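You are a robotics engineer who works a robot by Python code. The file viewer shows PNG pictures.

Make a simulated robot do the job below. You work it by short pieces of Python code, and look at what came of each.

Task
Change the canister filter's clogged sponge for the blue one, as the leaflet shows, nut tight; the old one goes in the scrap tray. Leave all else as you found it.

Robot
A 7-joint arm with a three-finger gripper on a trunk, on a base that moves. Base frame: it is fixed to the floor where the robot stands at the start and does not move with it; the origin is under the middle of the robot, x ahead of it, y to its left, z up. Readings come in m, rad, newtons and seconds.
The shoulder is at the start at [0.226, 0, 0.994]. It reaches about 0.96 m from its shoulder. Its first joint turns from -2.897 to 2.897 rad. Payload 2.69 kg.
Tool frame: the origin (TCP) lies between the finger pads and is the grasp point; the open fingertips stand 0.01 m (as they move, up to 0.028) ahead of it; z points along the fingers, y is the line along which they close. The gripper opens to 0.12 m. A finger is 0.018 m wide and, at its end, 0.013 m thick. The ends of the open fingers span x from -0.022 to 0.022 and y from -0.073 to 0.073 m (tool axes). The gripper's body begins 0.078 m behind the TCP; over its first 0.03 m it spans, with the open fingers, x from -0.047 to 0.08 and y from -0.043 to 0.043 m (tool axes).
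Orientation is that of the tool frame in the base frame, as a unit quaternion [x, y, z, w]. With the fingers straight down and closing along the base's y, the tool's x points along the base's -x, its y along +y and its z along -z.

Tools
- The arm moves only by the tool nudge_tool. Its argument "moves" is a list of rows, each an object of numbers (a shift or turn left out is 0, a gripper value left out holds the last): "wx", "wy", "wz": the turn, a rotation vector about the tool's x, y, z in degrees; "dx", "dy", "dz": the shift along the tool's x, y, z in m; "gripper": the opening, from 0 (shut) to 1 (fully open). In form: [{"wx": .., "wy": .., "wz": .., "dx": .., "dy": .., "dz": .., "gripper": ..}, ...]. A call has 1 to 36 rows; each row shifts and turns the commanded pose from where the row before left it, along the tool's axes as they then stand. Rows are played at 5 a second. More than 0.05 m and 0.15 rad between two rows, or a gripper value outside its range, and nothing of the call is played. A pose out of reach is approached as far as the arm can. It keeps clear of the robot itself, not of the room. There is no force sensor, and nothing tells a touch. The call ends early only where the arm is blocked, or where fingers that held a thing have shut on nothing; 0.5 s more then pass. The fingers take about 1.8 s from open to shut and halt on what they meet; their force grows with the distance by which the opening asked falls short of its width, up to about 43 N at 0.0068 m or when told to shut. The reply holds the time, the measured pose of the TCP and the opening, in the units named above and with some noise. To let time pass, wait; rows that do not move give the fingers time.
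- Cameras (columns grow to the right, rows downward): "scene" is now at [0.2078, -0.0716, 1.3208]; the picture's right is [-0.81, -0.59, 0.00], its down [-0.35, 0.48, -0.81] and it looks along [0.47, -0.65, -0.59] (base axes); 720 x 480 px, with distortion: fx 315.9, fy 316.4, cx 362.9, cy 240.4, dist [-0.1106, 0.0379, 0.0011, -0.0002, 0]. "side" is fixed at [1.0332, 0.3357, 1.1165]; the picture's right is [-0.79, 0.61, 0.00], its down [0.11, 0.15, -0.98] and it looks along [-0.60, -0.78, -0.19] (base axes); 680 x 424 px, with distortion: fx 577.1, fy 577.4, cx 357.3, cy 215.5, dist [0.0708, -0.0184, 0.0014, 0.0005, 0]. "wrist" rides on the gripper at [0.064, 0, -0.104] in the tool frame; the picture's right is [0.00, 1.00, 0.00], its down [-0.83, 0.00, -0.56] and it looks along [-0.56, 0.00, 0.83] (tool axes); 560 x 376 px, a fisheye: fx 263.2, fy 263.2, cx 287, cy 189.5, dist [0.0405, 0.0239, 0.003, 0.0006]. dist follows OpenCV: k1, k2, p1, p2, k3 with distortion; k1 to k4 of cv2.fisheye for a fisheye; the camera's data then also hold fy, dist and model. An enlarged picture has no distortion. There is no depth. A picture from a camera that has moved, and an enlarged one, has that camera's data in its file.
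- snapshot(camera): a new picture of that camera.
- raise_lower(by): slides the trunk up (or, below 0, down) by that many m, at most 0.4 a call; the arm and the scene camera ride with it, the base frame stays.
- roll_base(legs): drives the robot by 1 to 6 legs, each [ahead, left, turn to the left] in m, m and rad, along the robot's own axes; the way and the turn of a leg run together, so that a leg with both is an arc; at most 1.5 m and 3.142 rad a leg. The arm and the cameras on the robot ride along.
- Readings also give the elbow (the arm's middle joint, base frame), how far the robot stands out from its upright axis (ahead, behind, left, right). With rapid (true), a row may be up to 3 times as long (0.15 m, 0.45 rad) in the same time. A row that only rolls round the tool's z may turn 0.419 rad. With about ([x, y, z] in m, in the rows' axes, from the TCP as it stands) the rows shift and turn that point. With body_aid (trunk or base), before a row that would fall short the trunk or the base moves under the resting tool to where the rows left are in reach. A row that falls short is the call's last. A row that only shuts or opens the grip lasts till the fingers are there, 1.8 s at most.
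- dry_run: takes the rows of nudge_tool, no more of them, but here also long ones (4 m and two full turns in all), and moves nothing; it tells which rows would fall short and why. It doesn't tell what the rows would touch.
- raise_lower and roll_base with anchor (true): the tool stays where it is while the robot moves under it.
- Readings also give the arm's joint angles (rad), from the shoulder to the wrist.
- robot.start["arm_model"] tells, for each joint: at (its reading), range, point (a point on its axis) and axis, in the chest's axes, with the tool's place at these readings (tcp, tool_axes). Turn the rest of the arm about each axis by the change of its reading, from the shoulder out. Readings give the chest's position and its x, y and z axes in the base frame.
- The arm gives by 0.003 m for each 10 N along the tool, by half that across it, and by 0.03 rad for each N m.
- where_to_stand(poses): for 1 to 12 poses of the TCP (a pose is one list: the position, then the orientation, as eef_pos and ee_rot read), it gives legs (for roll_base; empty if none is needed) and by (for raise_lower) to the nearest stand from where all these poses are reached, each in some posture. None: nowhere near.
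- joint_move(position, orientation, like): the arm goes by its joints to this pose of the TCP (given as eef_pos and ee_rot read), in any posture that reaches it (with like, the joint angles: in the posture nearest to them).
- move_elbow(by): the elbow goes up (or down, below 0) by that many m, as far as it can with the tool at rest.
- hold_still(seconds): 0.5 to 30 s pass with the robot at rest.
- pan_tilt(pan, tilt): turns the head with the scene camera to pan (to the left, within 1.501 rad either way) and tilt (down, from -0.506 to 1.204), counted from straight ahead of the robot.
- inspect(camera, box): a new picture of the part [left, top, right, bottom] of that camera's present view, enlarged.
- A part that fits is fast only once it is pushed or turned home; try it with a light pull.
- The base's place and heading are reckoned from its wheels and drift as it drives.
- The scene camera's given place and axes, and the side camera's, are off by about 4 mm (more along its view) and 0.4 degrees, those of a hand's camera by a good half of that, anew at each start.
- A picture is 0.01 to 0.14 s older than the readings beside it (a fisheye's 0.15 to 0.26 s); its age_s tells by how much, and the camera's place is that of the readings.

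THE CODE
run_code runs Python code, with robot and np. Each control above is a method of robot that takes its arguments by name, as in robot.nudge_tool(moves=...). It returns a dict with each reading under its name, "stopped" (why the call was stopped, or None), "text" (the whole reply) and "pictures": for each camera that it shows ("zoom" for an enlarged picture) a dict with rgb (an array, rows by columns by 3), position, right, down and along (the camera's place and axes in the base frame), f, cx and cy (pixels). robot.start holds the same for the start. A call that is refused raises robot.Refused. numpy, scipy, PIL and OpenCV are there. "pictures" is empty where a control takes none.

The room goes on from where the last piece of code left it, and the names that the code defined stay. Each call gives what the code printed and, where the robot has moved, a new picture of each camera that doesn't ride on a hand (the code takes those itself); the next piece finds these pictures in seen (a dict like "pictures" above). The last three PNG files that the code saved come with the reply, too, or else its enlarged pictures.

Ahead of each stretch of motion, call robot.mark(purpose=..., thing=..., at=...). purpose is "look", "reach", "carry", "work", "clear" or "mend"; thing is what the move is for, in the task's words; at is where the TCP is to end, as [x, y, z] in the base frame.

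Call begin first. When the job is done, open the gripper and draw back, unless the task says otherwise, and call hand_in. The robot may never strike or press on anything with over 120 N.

Request:
begin()

```text
The code runs in /workdir/runs/start0.
time: 0.0
eef_pos: [0.5411, -0.0063, 0.9991]
ee_rot: [0.0, 1.0, 0.0, 0.001]
gripper_width: 0.1198
joint angles: [-1.206, 1.925, 1.009, 2.178, 0.948, 1.784, 1.997]
elbow: [0.3725, 0.2978, 1.1381]
trunk travel left (down, up): [-0.571, 0.042]
robot x, y, heading: [-0.0011, -0.0014, -0.001]
stands out: [0.59, 0.306, 0.365, 0.306]
chest position: [0.126, 0.0006, 0.9952]
chest axes: [[1.0, 0.0, 0.0], [0.0, 1.0, 0.0], [0.0, 0.0, 1.0]]
head pan, tilt: [-0.944, 0.63]
at 0 s; pictures: scene, side
```

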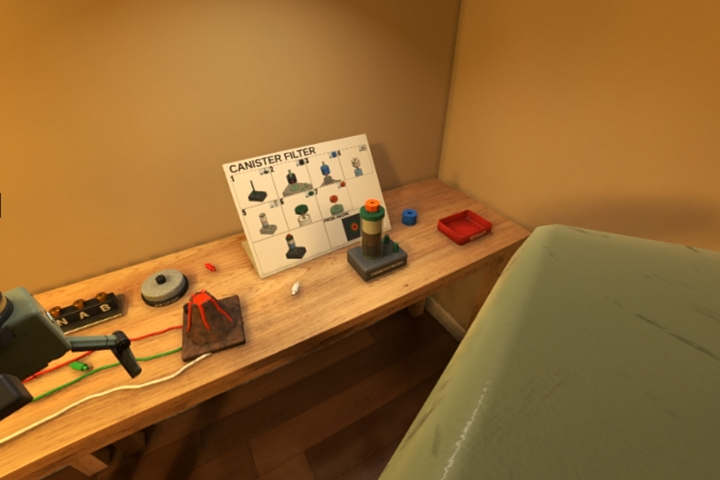

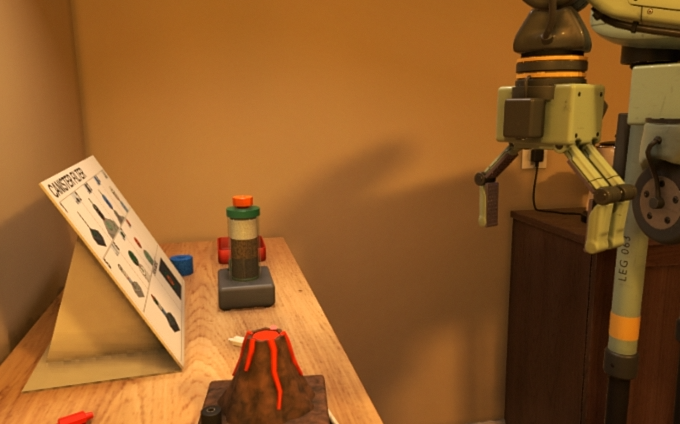

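```python
from PIL import Image
import json
print({k:(v if k not in('pictures',) else None) for k,v in robot.start.items()})
def save(p,name,scale=1):
    im=Image.fromarray(p['rgb'])
    if scale!=1: im=im.resize((int(im.width*scale),int(im.height*scale)),Image.LANCZOS)
    im.save(name)
r=robot.inspect(camera='scene',box=[215,125,405,285]); Z1=r['pictures']['zoom']; save(Z1,'a.png')
print({k:v for k,v in Z1.items() if k!='rgb'},Z1['rgb'].shape)
r=robot.inspect(camera='scene',box=[335,185,445,290]); Z2=r['pictures']['zoom']; save(Z2,'b.png')
r=robot.inspect(camera='side',box=[160,180,310,320]); Z3=r['pictures']['zoom']; save(Z3,'c.png')
```

```text
{'stopped': None, 'text': 'time: 0.0\neef_pos: [0.5411, -0.0063, 0.9991]\nee_rot: [0.0, 1.0, 0.0, 0.001]\ngripper_width: 0.1198\njoint angles: [-1.206, 1.925, 1.009, 2.178, 0.948, 1.784, 1.997]\nelbow: [0.3725, 0.2978, 1.1381]\ntrunk travel left (down, up): [-0.571, 0.042]\nrobot x, y, heading: [-0.0011, -0.0014, -0.001]\nstands out: [0.59, 0.306, 0.365, 0.306]\nchest position: [0.126, 0.0006, 0.9952]\nchest axes: [[1.0, 0.0, 0.0], [0.0, 1.0, 0.0], [0.0, 0.0, 1.0]]\nhead pan, tilt: [-0.944, 0.63]', 'time': 0.0, 'eef_pos': [0.5411, -0.0063, 0.9991], 'ee_rot': [0.0, 1.0, 0.0, 0.001], 'gripper_width': 0.1198, 'joint angles': [-1.206, 1.925, 1.009, 2.178, 0.948, 1.784, 1.997], 'elbow': [0.3725, 0.2978, 1.1381], 'trunk travel left (down, up)': [-0.571, 0.042], 'robot x, y, heading': [-0.0011, -0.0014, -0.001], 'stands out': [0.59, 0.306, 0.365, 0.306], 'chest position': [0.126, 0.0006, 0.9952], 'chest axes': [[1.0, 0.0, 0.0], [0.0, 1.0, 0.0], [0.0, 0.0, 1.0]], 'head pan, tilt': [-0.944, 0.63], 'pictures': None, 'arm_model': {'at': [-1.2055, 1.92545, 1.0088, 2.178, 0.94754, 1.78442, 1.99666], 'range': [[-2.86234, 2.86234], [-1.15192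, 2.16421], [-2.56563, 2.56563], [0.03491, 2.56563], [-2.86234, 2.86234], [-2.00713, 2.00713], [-3.00197, 3.00197]], 'point': [[0.1, 0.0, 0.1], [0.1, 0.0, 0.0], [0.1362, 0.0946, 0.0375], [0.2461, 0.2986, 0.1427], [0.3169, 0.2119, 0.1872], [0.4157, -0.006, 0.2392], [0.4157, -0.006, 0.1692]], 'axis': [[0.0, 0.0, -1.0], [0.934, -0.3572, 0.0], [0.3349, 0.8759, 0.3473], [0.6027, 0.0842, -0.7935], [0.4037, -0.8899, 0.2122], [0.9107, 0.4131, 0.0], [0.0001, -0.0001, -1.0]], 'slides': [False, False, False, False, False, False, False], 'tcp': [0.4158, -0.006, 0.0038], 'tool_axes': [[-1.0, 0.0, -0.0001], [0.0, 1.0, -0.0001], [0.0001, -0.0001, -1.0]]}}
{'position': array([ 0.2078, -0.0716,  1.3208]), 'right': array([-0.8099, -0.5865,  0.    ]), 'down': array([-0.3453,  0.4768, -0.8083]), 'along': array([ 0.4741, -0.6547, -0.5887]), 'f': 921.0, 'cx': 521.3, 'cy': 349.1, 'age_s': 0.028} (482, 720, 3)
at 0 s; pictures: a.png, b.png, c.png
```

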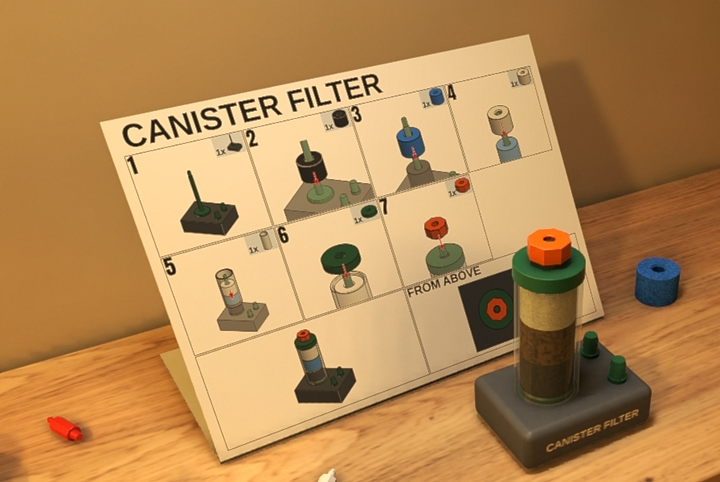

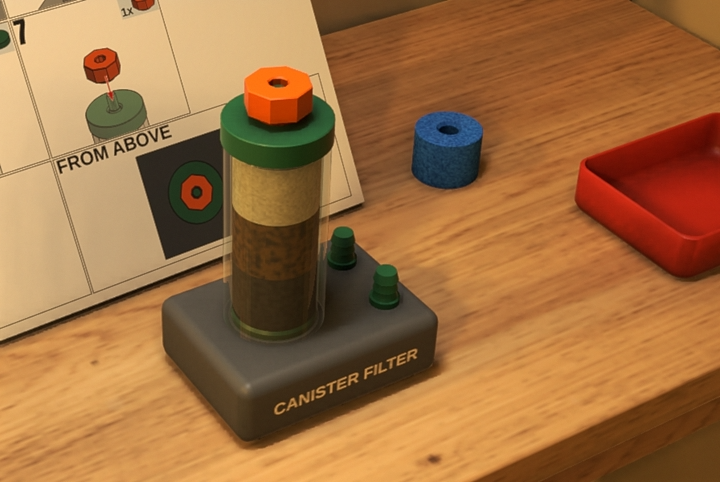

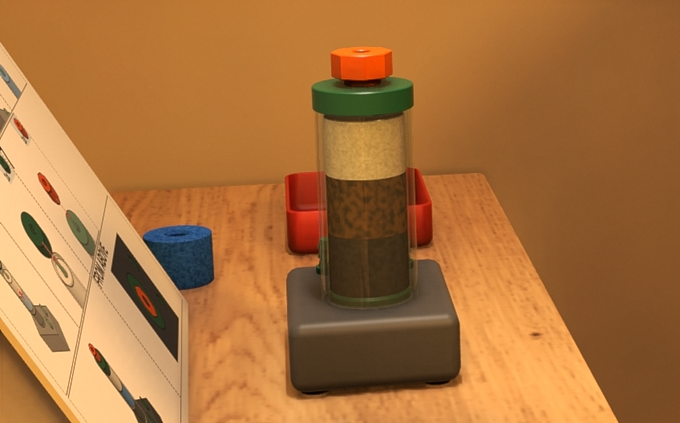

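```python
r=robot.inspect(camera='scene',box=[225,150,315,210]); save(r['pictures']['zoom'],'a.png',1.5)
r=robot.inspect(camera='scene',box=[295,135,385,195]); save(r['pictures']['zoom'],'b.png',1.5)
r=robot.inspect(camera='scene',box=[240,180,360,270]); save(r['pictures']['zoom'],'c.png',1.5)
```

```text
at 0 s; pictures: a.png, b.png, c.png
```

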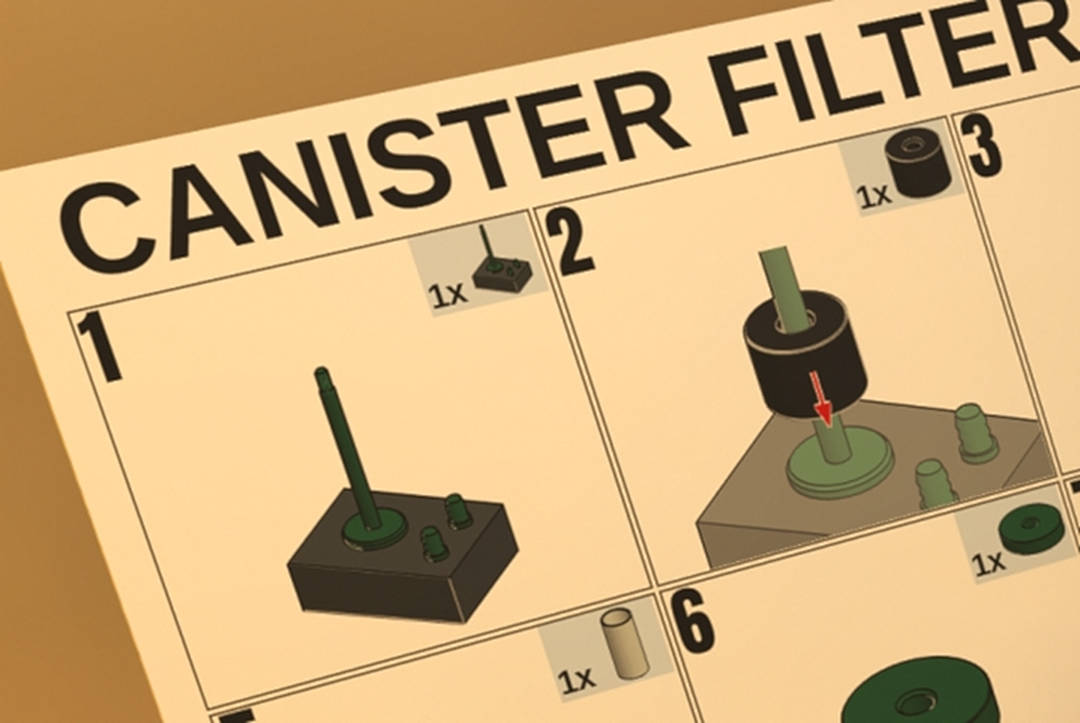

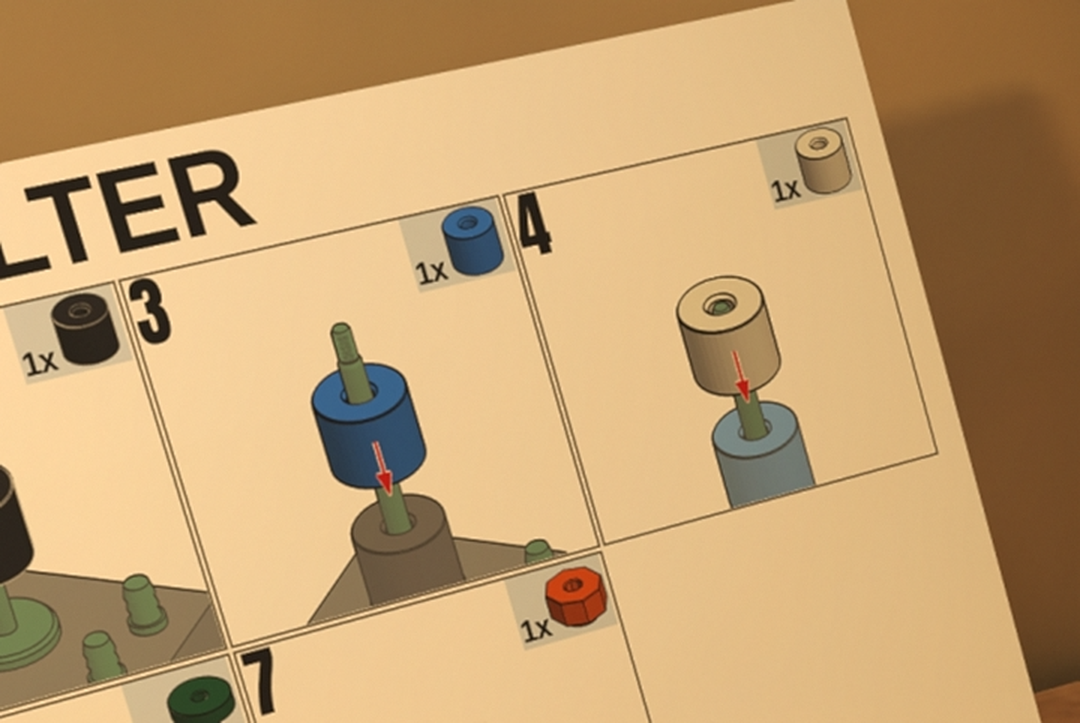

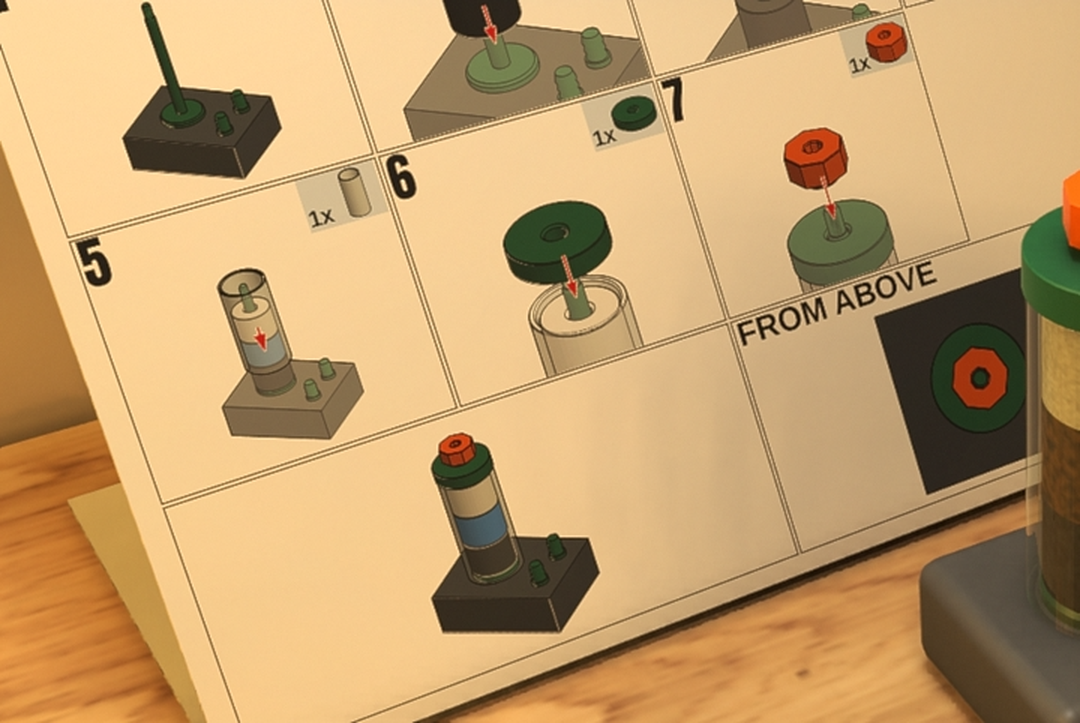

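```python
def zoom(cam,box,name=None,scale=1):
    p=robot.inspect(camera=cam,box=box)['pictures']['zoom']
    if name: save(p,name,scale)
    return p
def ray(p,u,v):
    d=p['along']+p['right']*(u-p['cx'])/p['f']+p['down']*(v-p['cy'])/p.get('fy',p['f'])
    return np.array(p['position']),d/np.linalg.norm(d)
def tri(*rs):
    A=np.zeros((3,3));b=np.zeros(3)
    for o,d in rs:
        M=np.eye(3)-np.outer(d,d);A+=M;b+=M@o
    x=np.linalg.solve(A,b)
    return x,[np.linalg.norm(np.cross(x-o,d)) for o,d in rs]
def onz(r,z):
    o,d=r;return o+d*(z-o[2])/d[2]
def proj(p,X):
    X=np.atleast_2d(X)-p['position']
    z=X@p['along']
    return np.stack([p['cx']+p['f']*(X@p['right'])/z,p['cy']+p['f']*(X@p['down'])/z],-1)
S1=zoom('scene',[340,192,410,245],'a.png',1.5)
D1=zoom('side',[195,185,295,250],'b.png',1.5)
D2=zoom('side',[195,250,295,315],'c.png',1.5)
for p in (S1,D1,D2): print({k:v for k,v in p.items() if k!='rgb'},p['rgb'].shape)
```

```text
{'position': array([ 0.2078, -0.0716,  1.3208]), 'right': array([-0.8099, -0.5865,  0.    ]), 'down': array([-0.3453,  0.4768, -0.8083]), 'along': array([ 0.4741, -0.6547, -0.5887]), 'f': 2865.0, 'cx': 249.3, 'cy': 440.5, 'age_s': 0.028} (482, 720, 3)
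{'position': array([1.0332, 0.3357, 1.1165]), 'right': array([-0.7928,  0.6095,  0.    ]), 'down': array([ 0.114 ,  0.1482, -0.9824]), 'along': array([-0.5987, -0.7788, -0.187 ]), 'f': 3766.5, 'cx': 1070.0, 'cy': 198.6, 'age_s': 0.035} (423, 680, 3)
{'position': array([1.0332, 0.3357, 1.1165]), 'right': array([-0.7928,  0.6095,  0.    ]), 'down': array([ 0.114 ,  0.1482, -0.9824]), 'along': array([-0.5987, -0.7788, -0.187 ]), 'f': 3771.3, 'cx': 1070.4, 'cy': -224.0, 'age_s': 0.035} (423, 680, 3)
at 0 s; pictures: a.png, b.png, c.png
```

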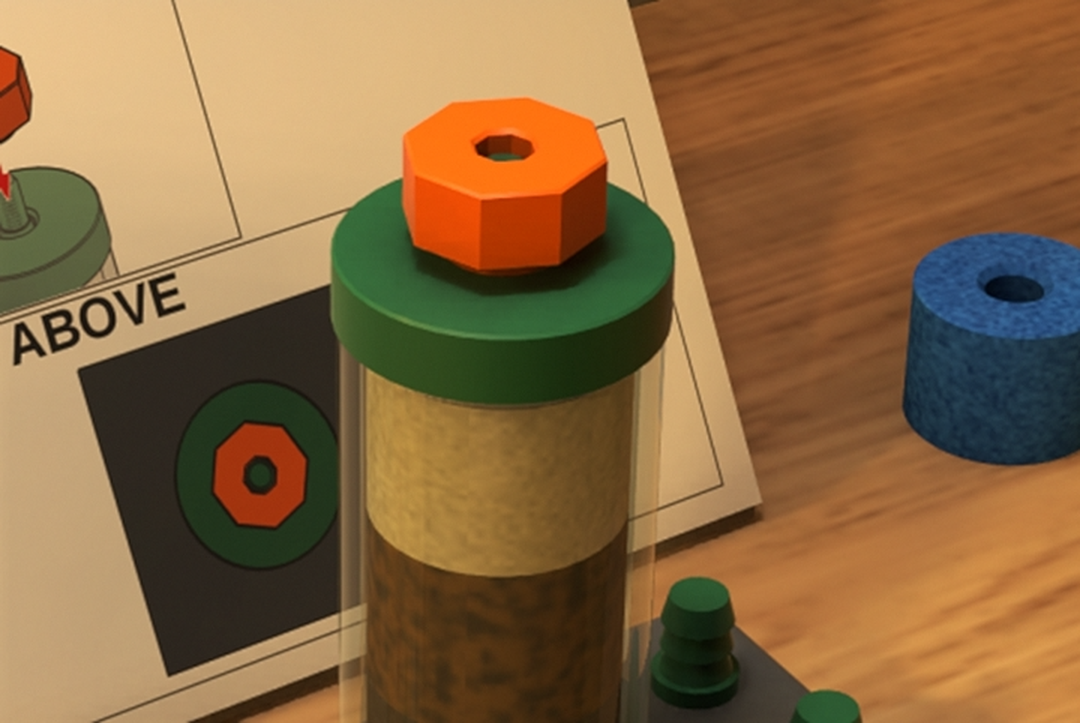

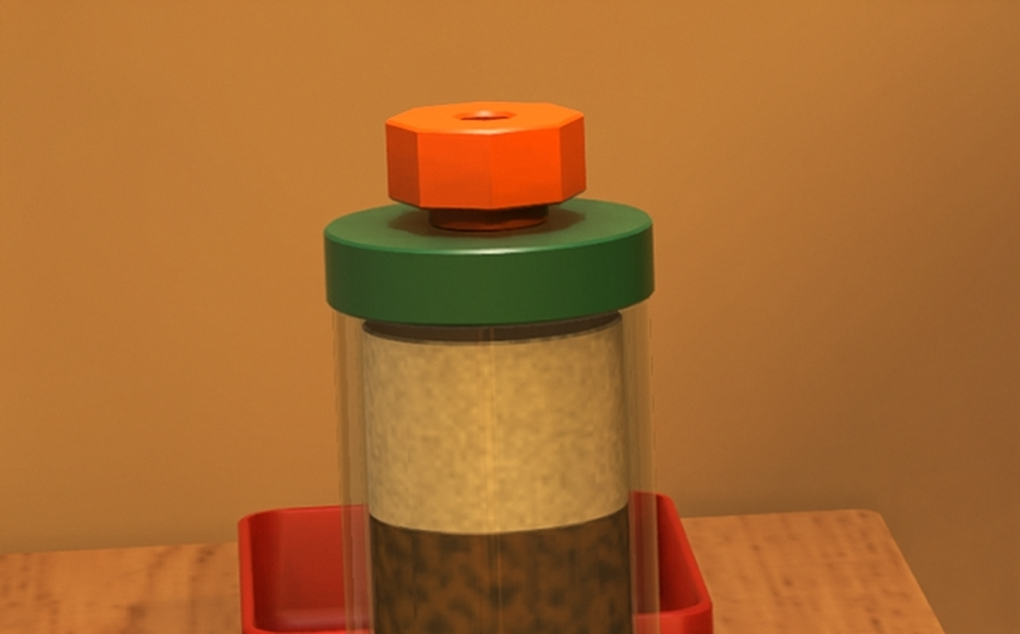

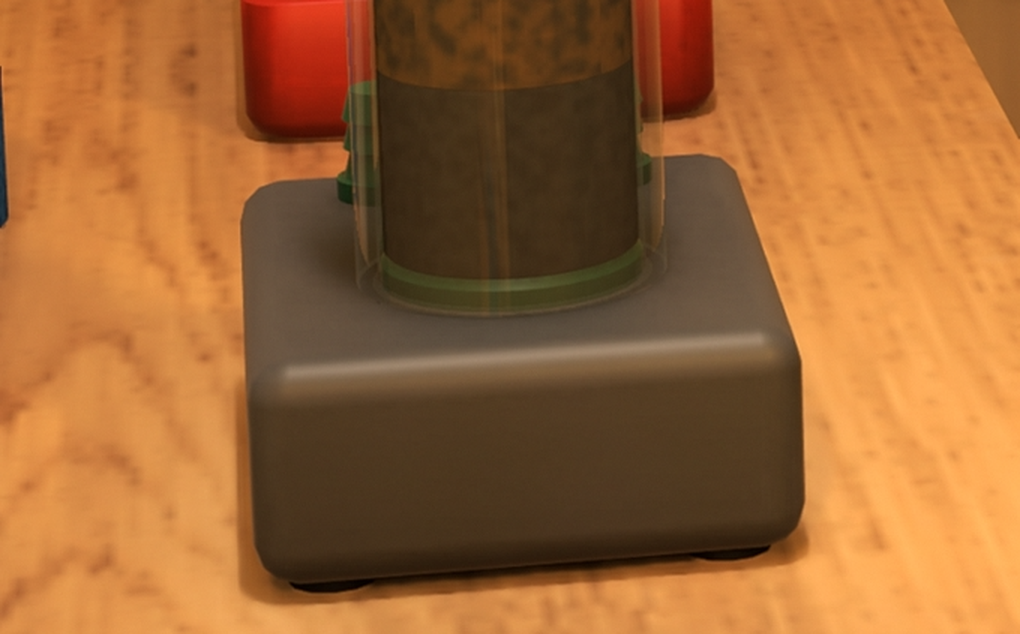

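```python
nt,e=tri(ray(S1,504/1.5,147/1.5),ray(D1,485.5/1.5,115.5/1.5));print('nut top',nt,e)
bt,e=tri(ray(S1,1012/1.5,283/1.5),ray(Z3,178,234));print('blue top',bt,e)
dist=(nt-D1['position'])@D1['along'];print(dist, 'mm/px(1.5x)',dist/D1['f']/1.5*1000)
dist=(nt-S1['position'])@S1['along'];print(dist, 'mm/px(1.5x)',dist/S1['f']/1.5*1000)
S2=zoom('scene',[385,170,540,275],'a.png',1.5)
S3=zoom('scene',[235,230,435,360],'b.png',1.5)
D3=zoom('side',[130,220,390,400],'c.png',1.5)
```

```text
nut top [ 0.56912548 -0.60898295  0.95612617] [np.float64(0.001986962184671559), np.float64(0.0019869621846717975)]
blue top [ 0.59461778 -0.86193366  0.79528677] [np.float64(0.003185760262259689), np.float64(0.0031857602622598355)]
1.0435504033905747 mm/px(1.5x) 0.18470735933281557
0.737812513782867 mm/px(1.5x) 0.17168412188083004
at 0 s; pictures: a.png, b.png, c.png
```

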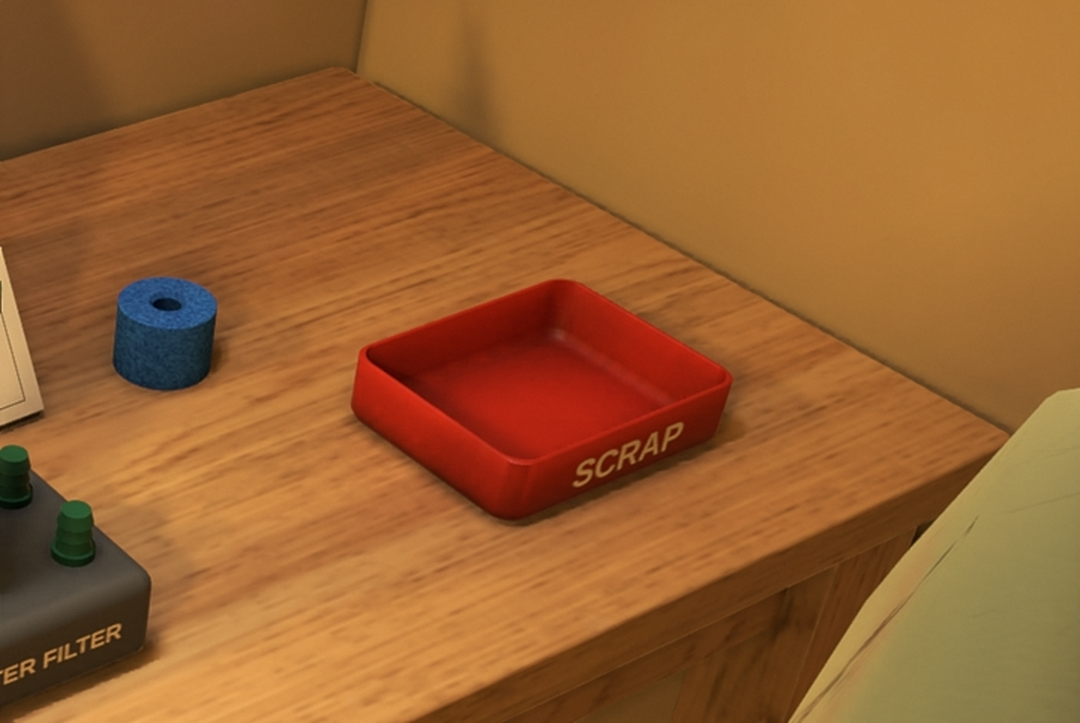

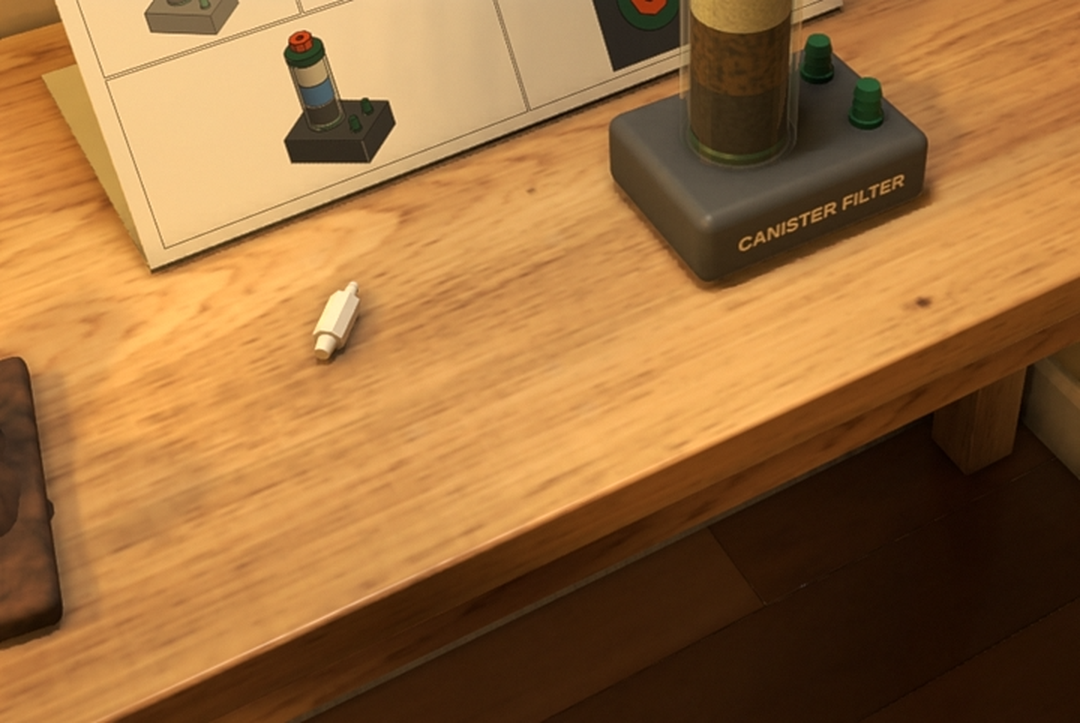

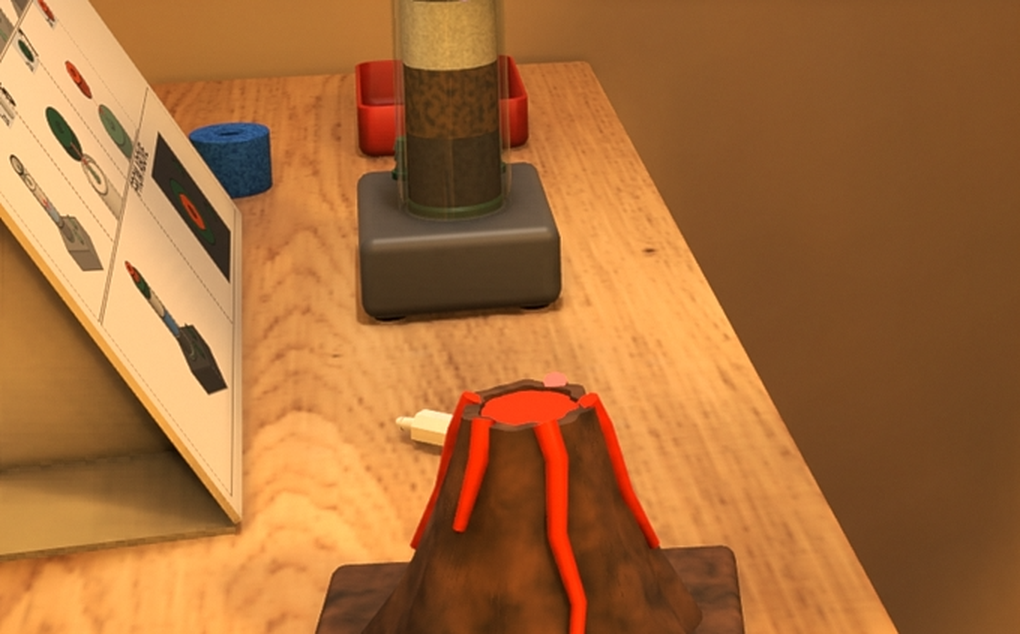

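```python
k=1.5
print('knot',tri(ray(S3,923/k,302/k),ray(D3,650/k,251/k)))
print('knot2',tri(ray(S3,531/k,190/k),ray(D3,335/k,354/k)))
print('leaf corner',tri(ray(S3,152/k,269/k),ray(D3,241/k,521/k)))
print('white tip',tri(ray(S3,353/k,284/k),ray(D3,398/k,421/k)))
print('table corner',tri(ray(S2,1012/k,436/k),ray(D3,588/k,62/k)))
zt=0.76
for n,(p,u,v) in dict(e1=(S3,110,718),e2=(S3,1078,278),e3=(S2,420,718),e4=(S2,1008,437),e5=(D3,895,630),e6=(D3,592,66),back=(S2,345,67),back2=(S2,0,160),lc=(S3,152,270),lc2=(S2,43,415),volc=(S3,62,625),volc2=(S3,28,375),white=(S3,337,325),bcorner=(S3,707,284),bc2=(S3,927,192),bc3=(S3,611,182),bluebot=(S2,163,365),tr1=(S2,508,521),tr2=(S2,352,412),tr3=(S2,720,430)).items():
    print(n,onz(ray(p,u/k,v/k),zt).round(3))
```

```text
knot (array([ 0.45594654, -0.60245247,  0.75861986]), [np.float64(0.002357502143025977), np.float64(0.0023575021430260077)])
knot2 (array([ 0.66183139, -0.55517156,  0.76002712]), [np.float64(0.0014856854574455591), np.float64(0.001485685457445907)])
leaf corner (array([ 0.76902628, -0.39800334,  0.76456802]), [np.float64(0.0014140239406444594), np.float64(0.0014140239406444995)])
white tip (array([ 0.68033944, -0.44630427,  0.76687129]), [np.float64(0.0013966281866678914), np.float64(0.001396628186667976)])
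table corner (array([ 0.24088851, -1.03988526,  0.75883034]), [np.float64(0.004663240145804182), np.float64(0.00466324014580408)])
e1 [ 0.593 -0.233  0.76 ]
e2 [ 0.404 -0.663  0.76 ]
e3 [ 0.388 -0.7    0.76 ]
e4 [ 0.244 -1.044  0.76 ]
e5 [ 0.617 -0.181  0.76 ]
e6 [ 0.254 -1.005  0.76 ]
back [ 0.672 -1.236  0.76 ]
back2 [ 0.779 -1.004  0.76 ]
lc [ 0.775 -0.402  0.76 ]
lc2 [ 0.621 -0.795  0.76 ]
volc [ 0.641 -0.248  0.76 ]
volc2 [ 0.765 -0.323  0.76 ]
white [ 0.674 -0.428  0.76 ]
bcorner [ 0.548 -0.553  0.76 ]
bc2 [ 0.496 -0.676  0.76 ]
bc3 [ 0.634 -0.586  0.76 ]
bluebot [ 0.596 -0.867  0.76 ]
tr1 [ 0.409 -0.844  0.76 ]
tr2 [ 0.503 -0.883  0.76 ]
tr3 [ 0.356 -0.971  0.76 ]
at 0 s; pictures: none, as the robot has not moved
```

```python
D4=zoom('side',[440,180,680,424],'a.png',1.5)
D5=zoom('side',[450,60,680,270],'b.png',1.5)
W0=robot.snapshot(camera='wrist')['pictures']['wrist']; save(W0,'c.png',1.8)
print({k:v for k,v in W0.items() if k!='rgb'})
q=[0,1,0,0]
print(robot.where_to_stand(poses=[[0.569,-0.609,0.95]+q,[0.569,-0.609,1.09]+q,[0.595,-0.862,0.79]+q,[0.43,-0.93,0.8]+q,[0.6,-0.45,0.79]+q])['text'])
```

```text
{'position': array([ 0.4782, -0.0052,  1.1004]), 'right': array([-0.0039,  1.    ,  0.    ]), 'down': array([0.83  , 0.0032, 0.5578]), 'along': array([ 0.5578,  0.0022, -0.83  ]), 'f': 263.2, 'cx': 287.0, 'cy': 189.5, 'fy': 263.2, 'dist': array([0.0405, 0.0239, 0.003 , 0.0006]), 'model': 'fisheye', 'age_s': 0.201}
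legs: [[0.075, -0.375, 0.0]]
by: 0.0
at 0 s; pictures: scene, side, a.png, b.png, c.png
```

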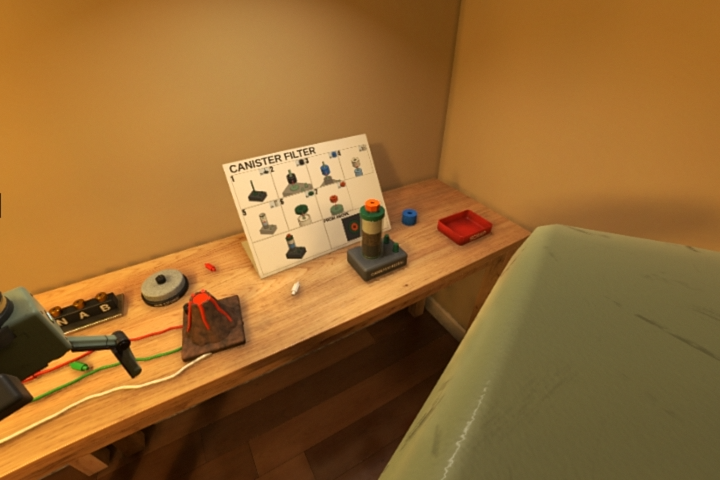

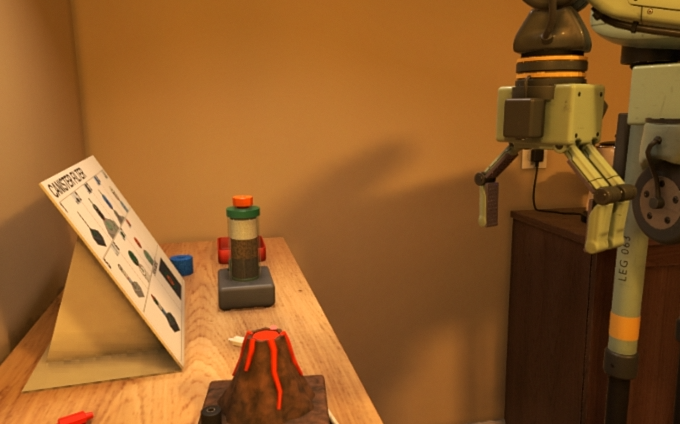

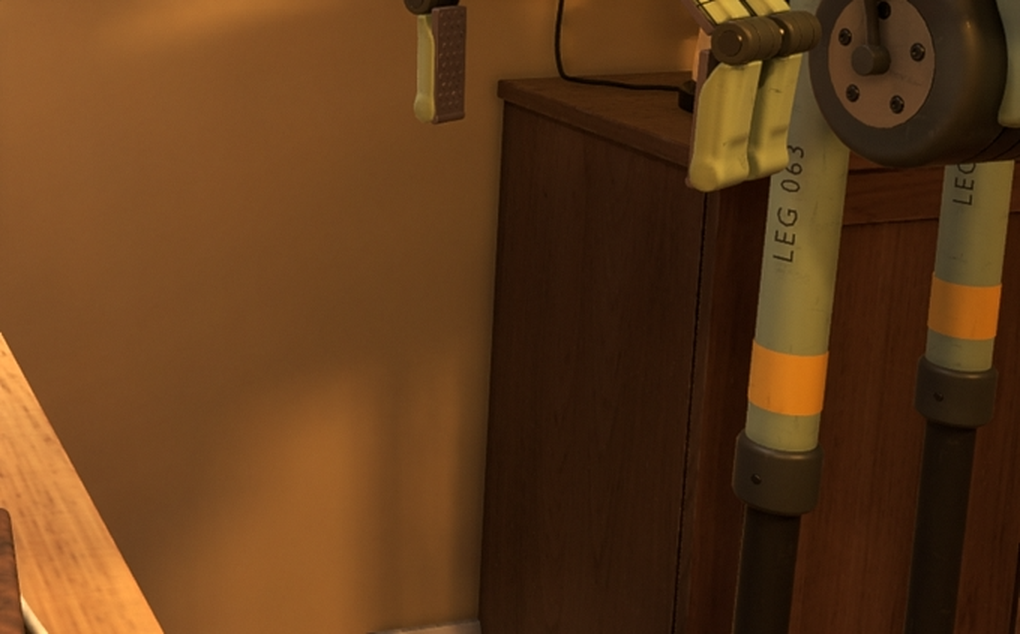

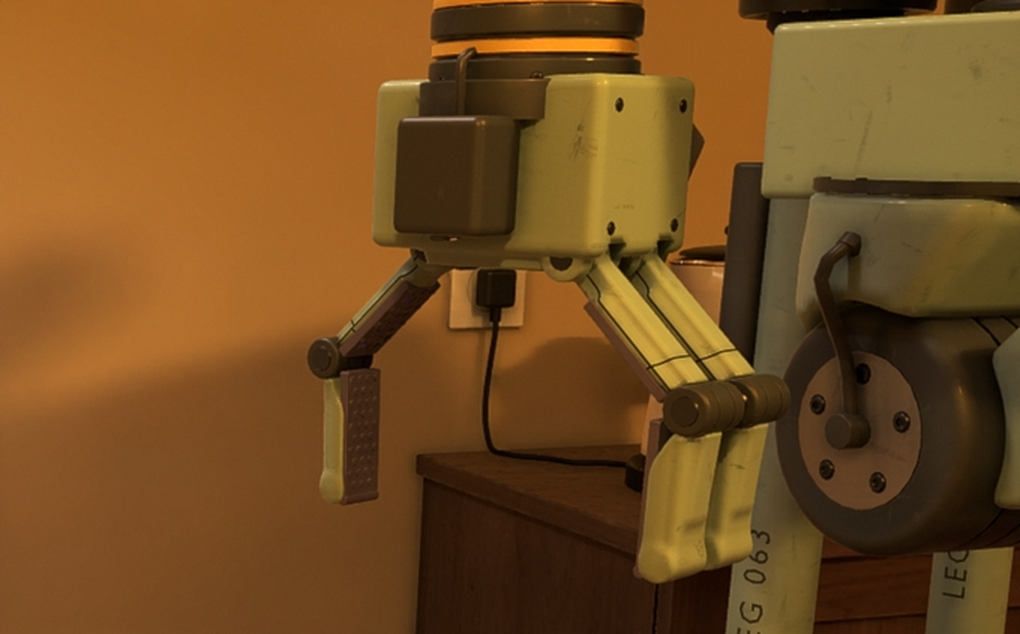

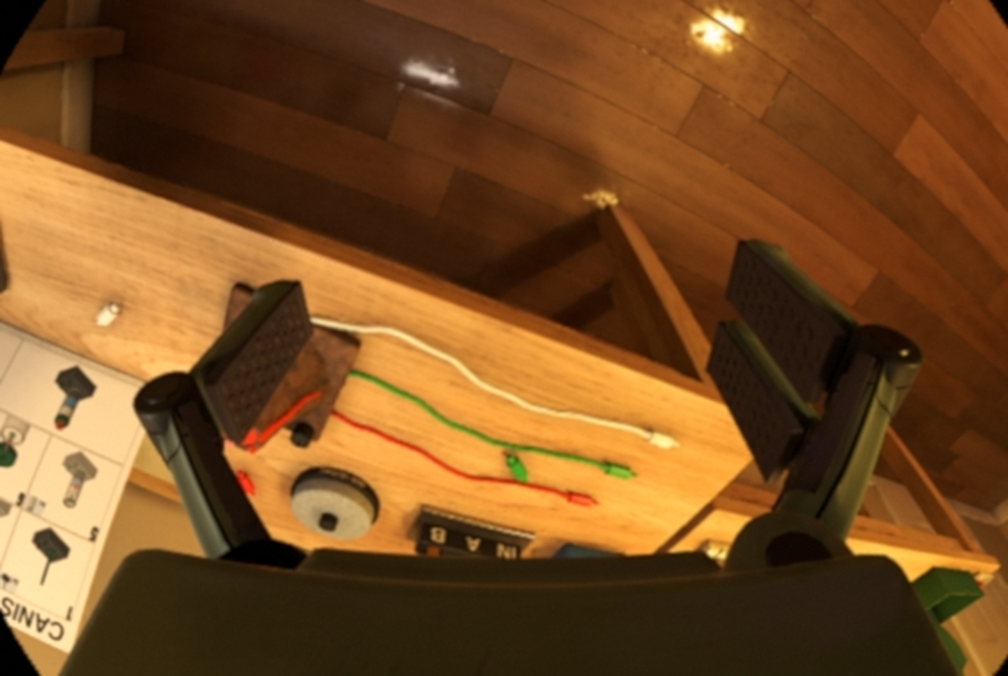

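```python
from scipy.spatial.transform import Rotation as Rot, Slerp
from scipy.optimize import least_squares
F0=np.array([0.569,-0.609,0]); th=np.radians(-23.3)
N=np.array([np.cos(th),np.sin(th),0]); L=np.array([-np.sin(th),np.cos(th),0]); UP=np.array([0,0,1.])
def T(x): x=np.array(x)-F0; return np.array([x@N,x@L,x[2]])
def Wd(n,l,z): return F0+n*N+l*L+z*UP
def onplane(r,nv,c):
    o,d=r; return o+d*((c-(o-F0)@nv)/(d@nv))
for wl in (-0.52,-0.56):
    c=onplane(ray(D4,499/k,83/k),L,wl); print('back',T(c))
    c2=onplane(ray(D4,712/k,200/k),N,T(c)[0]-0.01); print('front',T(c2),c2)
    c2=onplane(ray(D4,685/k,630/k),N,T(c)[0]-0.01); print('front',T(c2))
AM=robot.start['arm_model']
at=np.array(AM['at']);PT=np.array(AM['point']);AX=np.array(AM['axis']);AX/=np.linalg.norm(AX,axis=1)[:,None];RG=np.array(AM['range'])
def fk(qj):
    R=np.eye(3);t=np.zeros(3);pts=[]
    for i in range(7):
        pts.append(R@PT[i]+t)
        Ri=Rot.from_rotvec(AX[i]*(qj[i]-at[i])).as_matrix()
        t=t+R@(PT[i]-Ri@PT[i]);R=R@Ri
    return R@np.array(AM['tcp'])+t,R@np.array(AM['tool_axes']).T,np.array(pts)
print(fk(np.zeros(7)))
```

```text
back [-0.83000605 -0.52        0.79708687]
front [-0.84000605 -0.13592893  0.754183  ] [-0.25626659 -0.40158282  0.754183  ]
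front [-0.84000605 -0.12603536  0.32271574]
back [-0.85247648 -0.56        0.78895553]
front [-0.86247648 -0.16581302  0.74506277] [-0.28872499 -0.42014167  0.74506277]
front [-0.86247648 -0.15567041  0.30273463]
(array([ 1.00114714e-01,  1.17837339e-04, -9.55459532e-01]), array([[-9.99999994e-01,  8.59696506e-06,  1.46125524e-04],
       [ 8.61716085e-06,  1.00000000e+00,  6.97736649e-05],
       [-1.46124922e-04,  6.97749215e-05, -9.99999997e-01]]), array([[ 1.00000000e-01,  0.00000000e+00,  1.00000000e-01],
       [ 1.00000000e-01,  0.00000000e+00,  0.00000000e+00],
       [ 9.99918325e-02, -1.96806599e-05, -1.08008562e-01],
       [ 1.35256867e-01,  6.51556756e-05, -3.60035188e-01],
       [ 1.00015204e-01,  1.47931661e-05, -4.75221136e-01],
       [ 9.99875889e-02,  8.13903921e-05, -7.20059542e-01],
       [ 1.00007084e-01,  8.97574924e-05, -7.90059539e-01]]))
at 0 s; pictures: none, as the robot has not moved
```

```python
def Rdown(yaw):  # yaw: world direction (deg) of tool x
    a=np.radians(yaw);x=np.array([np.cos(a),np.sin(a),0]);z=-UP
    return np.stack([x,np.cross(z,x),z],1)
def rows_from(p0,R0,poses):
    rows=[]
    for ps in poses:
        p,R=ps[0],ps[1]
        d=R0.T@(p-p0);w=np.degrees(Rot.from_matrix(R0.T@R).as_rotvec())
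        row=dict(dx=float(d[0]),dy=float(d[1]),dz=float(d[2]),wx=float(w[0]),wy=float(w[1]),wz=float(w[2]))
        if len(ps)>2 and ps[2] is not None: row['gripper']=float(ps[2])
        rows.append(row);p0,R0=p,R
    return rows
st=np.array([0.07,-0.178,0]);hd=-55
Rb=Rot.from_euler('z',hd,degrees=True).as_matrix()
def rel(p,yaw): return (Rb.T@(p-st),Rdown(yaw-hd))
Y=-113.3
p0=np.array(robot.start['eef_pos']);R0=Rot.from_quat(robot.start['ee_rot']).as_matrix()
seq=[rel(Wd(0,0,1.0),100),rel(Wd(0,0,.96),100),rel(Wd(0,0,.96),180),rel(Wd(0,0,.96),Y),rel(Wd(0,0,1.09),Y),rel(Wd(-.06,.15,1.09),Y),rel(Wd(-.06,.15,.79),Y),rel(Wd(-.06,.27,.79),Y),rel(Wd(0,0,1.0),Y),rel(Wd(0,-.347,.8),Y),rel(Wd(.124,-.222,.8),Y),rel(Wd(.124,-.222,.9),Y),rel(Wd(0,0,1.02),Y)]
r=robot.dry_run(moves=rows_from(p0,R0,seq));print(r)
# nut orientation
V=[(480,197),(561,193),(607,161),(594,122),(527,97),(451,101),(404,134),(412,173)]
P=np.array([onz(ray(S1,u/k,v/k),nt[2]) for u,v in V]);c=P.mean(0);print(c)
print(np.linalg.norm(P-c,axis=1),np.degrees(np.arctan2(*(P-c)[:,1::-1].T))%45)
```

```text
{'stopped': None, 'text': "would fall short: row 6 (row 6: the arm would meet the robot's body; short by 0.107 m and 0.0 rad; another posture of the arm reaches the last pose; with body_aid the robot looks for a place from which the rows are in reach)", 'would fall short': "row 6 (row 6: the arm would meet the robot's body; short by 0.107 m and 0.0 rad; another posture of the arm reaches the last pose; with body_aid the robot looks for a place from which the rows are in reach)", 'pictures': {}}
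[ 0.57157351 -0.61231921  0.95612617]
[0.01788029 0.0183964  0.01816049 0.01806485 0.01830465 0.01862367
 0.01787178 0.01842466] [21.12408863 20.88134207 20.01176846 19.8835976  22.00684704 19.75120793
 21.38156838 20.56752215]
at 0 s; pictures: scene, side
```

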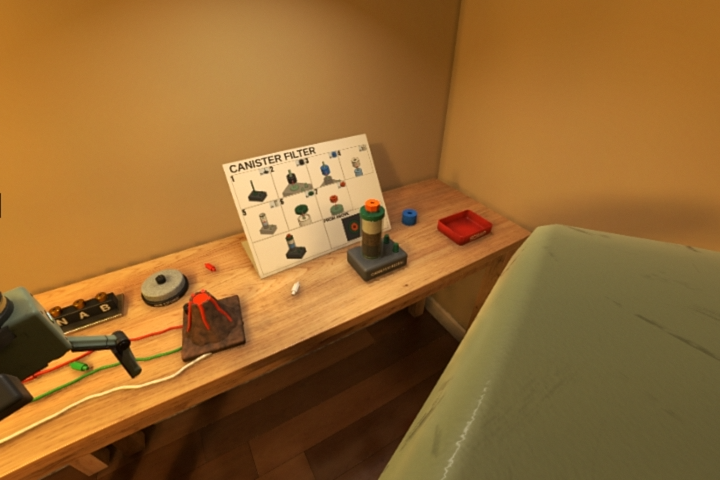

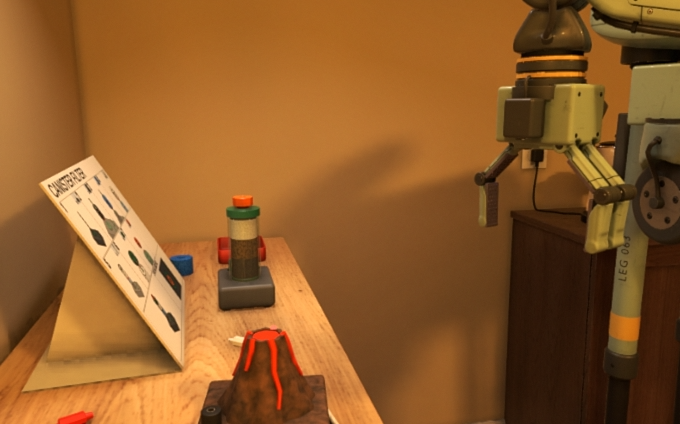

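```python
for (n_,l_,hd) in [(-.64,.19,-45),(-.64,.17,-35),(-.62,.16,-30),(-.62,.16,-40),(-.66,.19,-40)]:
    st=Wd(n_,l_,0);Rb=Rot.from_euler('z',hd,degrees=True).as_matrix()
    seq=[rel(Wd(0,0,1.0),133),rel(Wd(0,0,.96),133),rel(Wd(0,0,.96),180),rel(Wd(0,0,.96),Y),rel(Wd(0,0,1.09),Y),rel(Wd(-.03,.13,1.09),Y),rel(Wd(-.03,.13,.79),Y),rel(Wd(-.06,.25,.79),Y),rel(Wd(0,0,1.0),Y),rel(Wd(0,-.347,.8),Y),rel(Wd(.124,-.222,.8),Y),rel(Wd(.124,-.222,.86),Y),rel(Wd(0,0,1.02),Y),rel(Wd(0,0,1.09),Y),rel(Wd(-.04,-.18,1.05),Y),rel(Wd(-.04,-.18,.8),Y)]
    r=robot.dry_run(moves=rows_from(p0,R0,seq));print(n_,l_,hd,st,np.hypot(n_+.84,l_+.13),r['text'])
```

```text
-0.64 0.19 -45 [ 0.05634796 -0.18134607  0.        ] 0.3773592452822641 every row is in reach
-0.64 0.17 -35 [ 0.04843705 -0.19971499  0.        ] 0.36055512754639896 every row is in reach
-0.62 0.16 -30 [ 0.06285052 -0.21681037  0.        ] 0.3640054944640259 every row is in reach
-0.62 0.16 -40 [ 0.06285052 -0.21681037  0.        ] 0.3640054944640259 every row is in reach
-0.66 0.19 -40 [ 0.03797903 -0.17343516  0.        ] 0.36715119501371635 every row is in reach
at 0 s; pictures: scene, side
```

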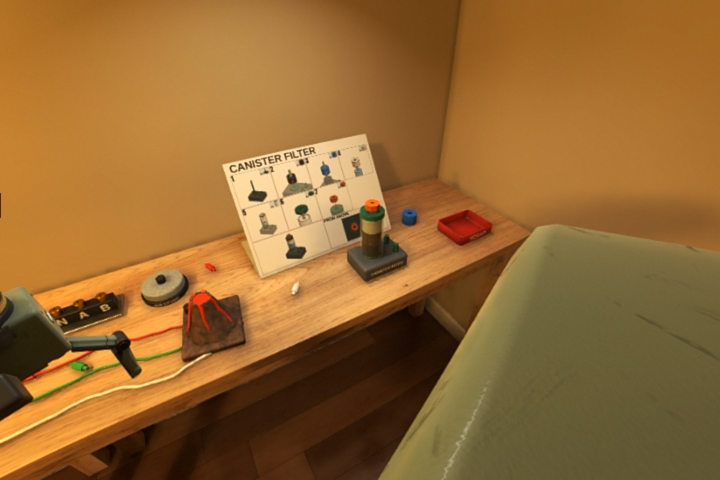

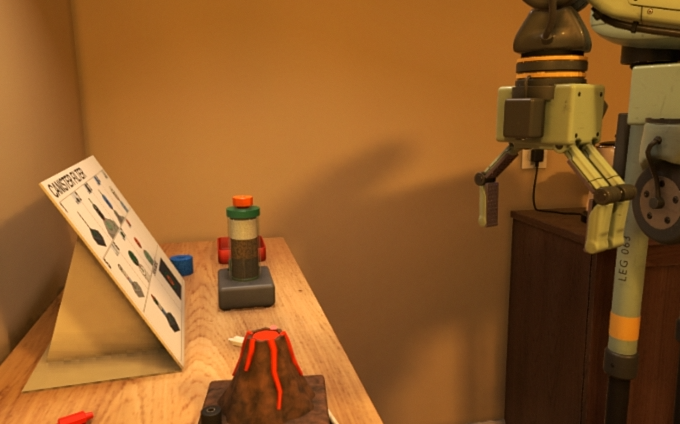

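```python
st=Wd(-.62,.17,0);t_=np.radians(-40)
M=np.array([[np.sin(t_),-(1-np.cos(t_))],[1-np.cos(t_),np.sin(t_)]])/t_
v=np.linalg.solve(M,st[:2]);print(st,v)
robot.mark(purpose='reach',thing='nut',at=[0.48,-0.56,0.999])
r=robot.roll_base(legs=[[float(v[0]),float(v[1]),float(t_)]]);print(r['text'])
robot.mark(purpose='look',thing='canister filter',at=r['eef_pos'])
r=robot.pan_tilt(pan=-0.12,tilt=0.75);print(r['text']);last=r
```

```text
[ 0.06680598 -0.2076259   0.        ] [ 0.13654542 -0.17580405]
time: 2.4
eef_pos: [0.476, -0.5646, 0.9983]
ee_rot: [0.344, 0.939, 0.0, 0.0]
gripper_width: 0.1198
joint angles: [-1.206, 1.927, 1.009, 2.178, 0.948, 1.785, 1.997]
elbow: [0.543, -0.2204, 1.136]
trunk travel left (down, up): [-0.571, 0.042]
robot x, y, heading: [0.0691, -0.2069, -0.704]
stands out: [0.59, 0.306, 0.365, 0.306]
chest position: [0.1636, -0.2917, 0.9954]
chest axes: [[0.7621, -0.6474, 0.0001], [0.6474, 0.7621, -0.0003], [0.0001, 0.0003, 1.0]]
head pan, tilt: [-0.944, 0.63]
time: 4.0
eef_pos: [0.4769, -0.5656, 0.9982]
ee_rot: [0.346, 0.938, 0.001, 0.0]
gripper_width: 0.1198
joint angles: [-1.206, 1.925, 1.009, 2.178, 0.948, 1.784, 1.997]
elbow: [0.5436, -0.221, 1.136]
trunk travel left (down, up): [-0.571, 0.042]
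robot x, y, heading: [0.0692, -0.2073, -0.706]
stands out: [0.59, 0.306, 0.365, 0.306]
chest position: [0.1636, -0.2899, 0.9941]
chest axes: [[0.7618, -0.6478, 0.0], [0.6478, 0.7618, 0.0], [0.0, 0.0, 1.0]]
head pan, tilt: [-0.12, 0.749]
at 4 s; pictures: scene, side
```

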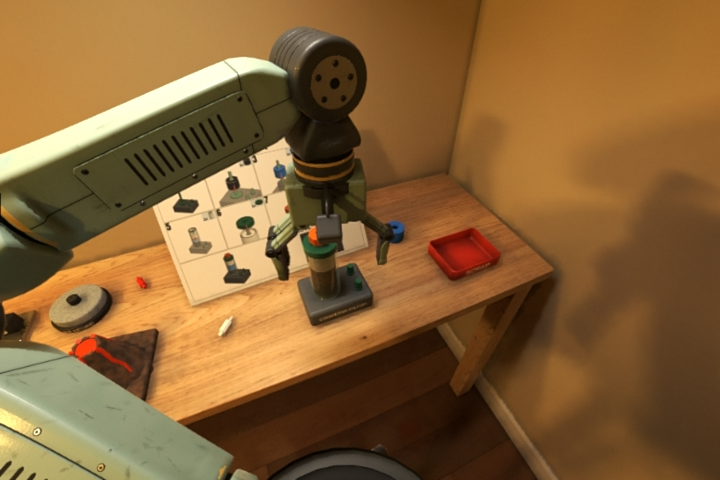

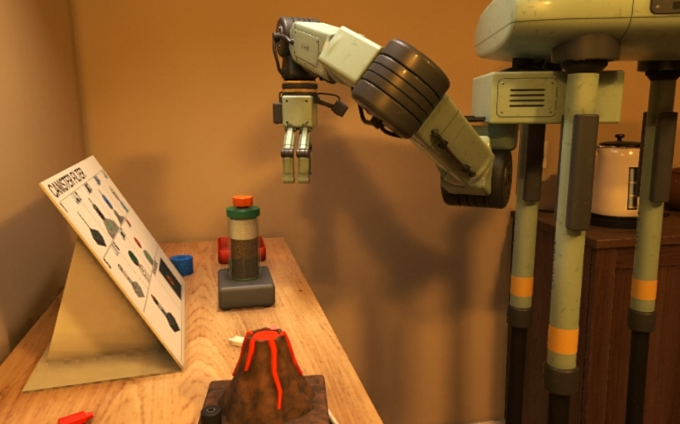

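```python
W1=robot.snapshot(camera='wrist')['pictures']['wrist']; save(W1,'a.png',1.8)
import cv2
def projraw(p,X):
    X=np.atleast_2d(X)-p['position'];C=np.stack([X@p['right'],X@p['down'],X@p['along']],-1)
    K=np.array([[p['f'],0,p['cx']],[0,p.get('fy',p['f']),p['cy']],[0,0,1.]])
    if p.get('model')=='fisheye': return cv2.fisheye.projectPoints(C[None],np.zeros(3),np.zeros(3),K,np.array(p['dist']))[0][0]
    return cv2.projectPoints(C,np.zeros(3),np.zeros(3),K,np.array(p.get('dist',np.zeros(5))))[0][:,0]
def zat(cam,X,w,name=None,scale=1.5):
    p=robot.snapshot(camera=cam)['pictures'][cam];H,W=p['rgb'].shape[:2]
    u,v=projraw(p,np.array(X))[0];h=w*H/W
    u=np.clip(u,w/2,W-w/2);v=np.clip(v,h/2,H-h/2)
    r=robot.inspect(camera=cam,box=[int(round(x)) for x in (u-w/2,v-h/2,u+w/2,v+h/2)])
    z=r['pictures']['zoom']
    if name: save(z,name,scale)
    return z
WZ1=zat('wrist',nt,100,'b.png',2)
D6=zoom('side',[205,135,345,225],'c.png',1.5)
print({k_:v for k_,v in WZ1.items() if k_!='rgb'})
print(robot.snapshot(camera='side')['text'])
```

```text
{'position': array([ 0.4272, -0.5232,  1.1015]), 'right': array([ 0.6438,  0.7651, -0.0012]), 'down': array([ 0.636 , -0.5343,  0.5569]), 'along': array([ 0.4255, -0.3593, -0.8306]), 'f': 1378.5, 'cx': 103.7, 'cy': -91.3, 'age_s': 0.215}
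taken
at 4 s; pictures: a.png, b.png, c.png
```

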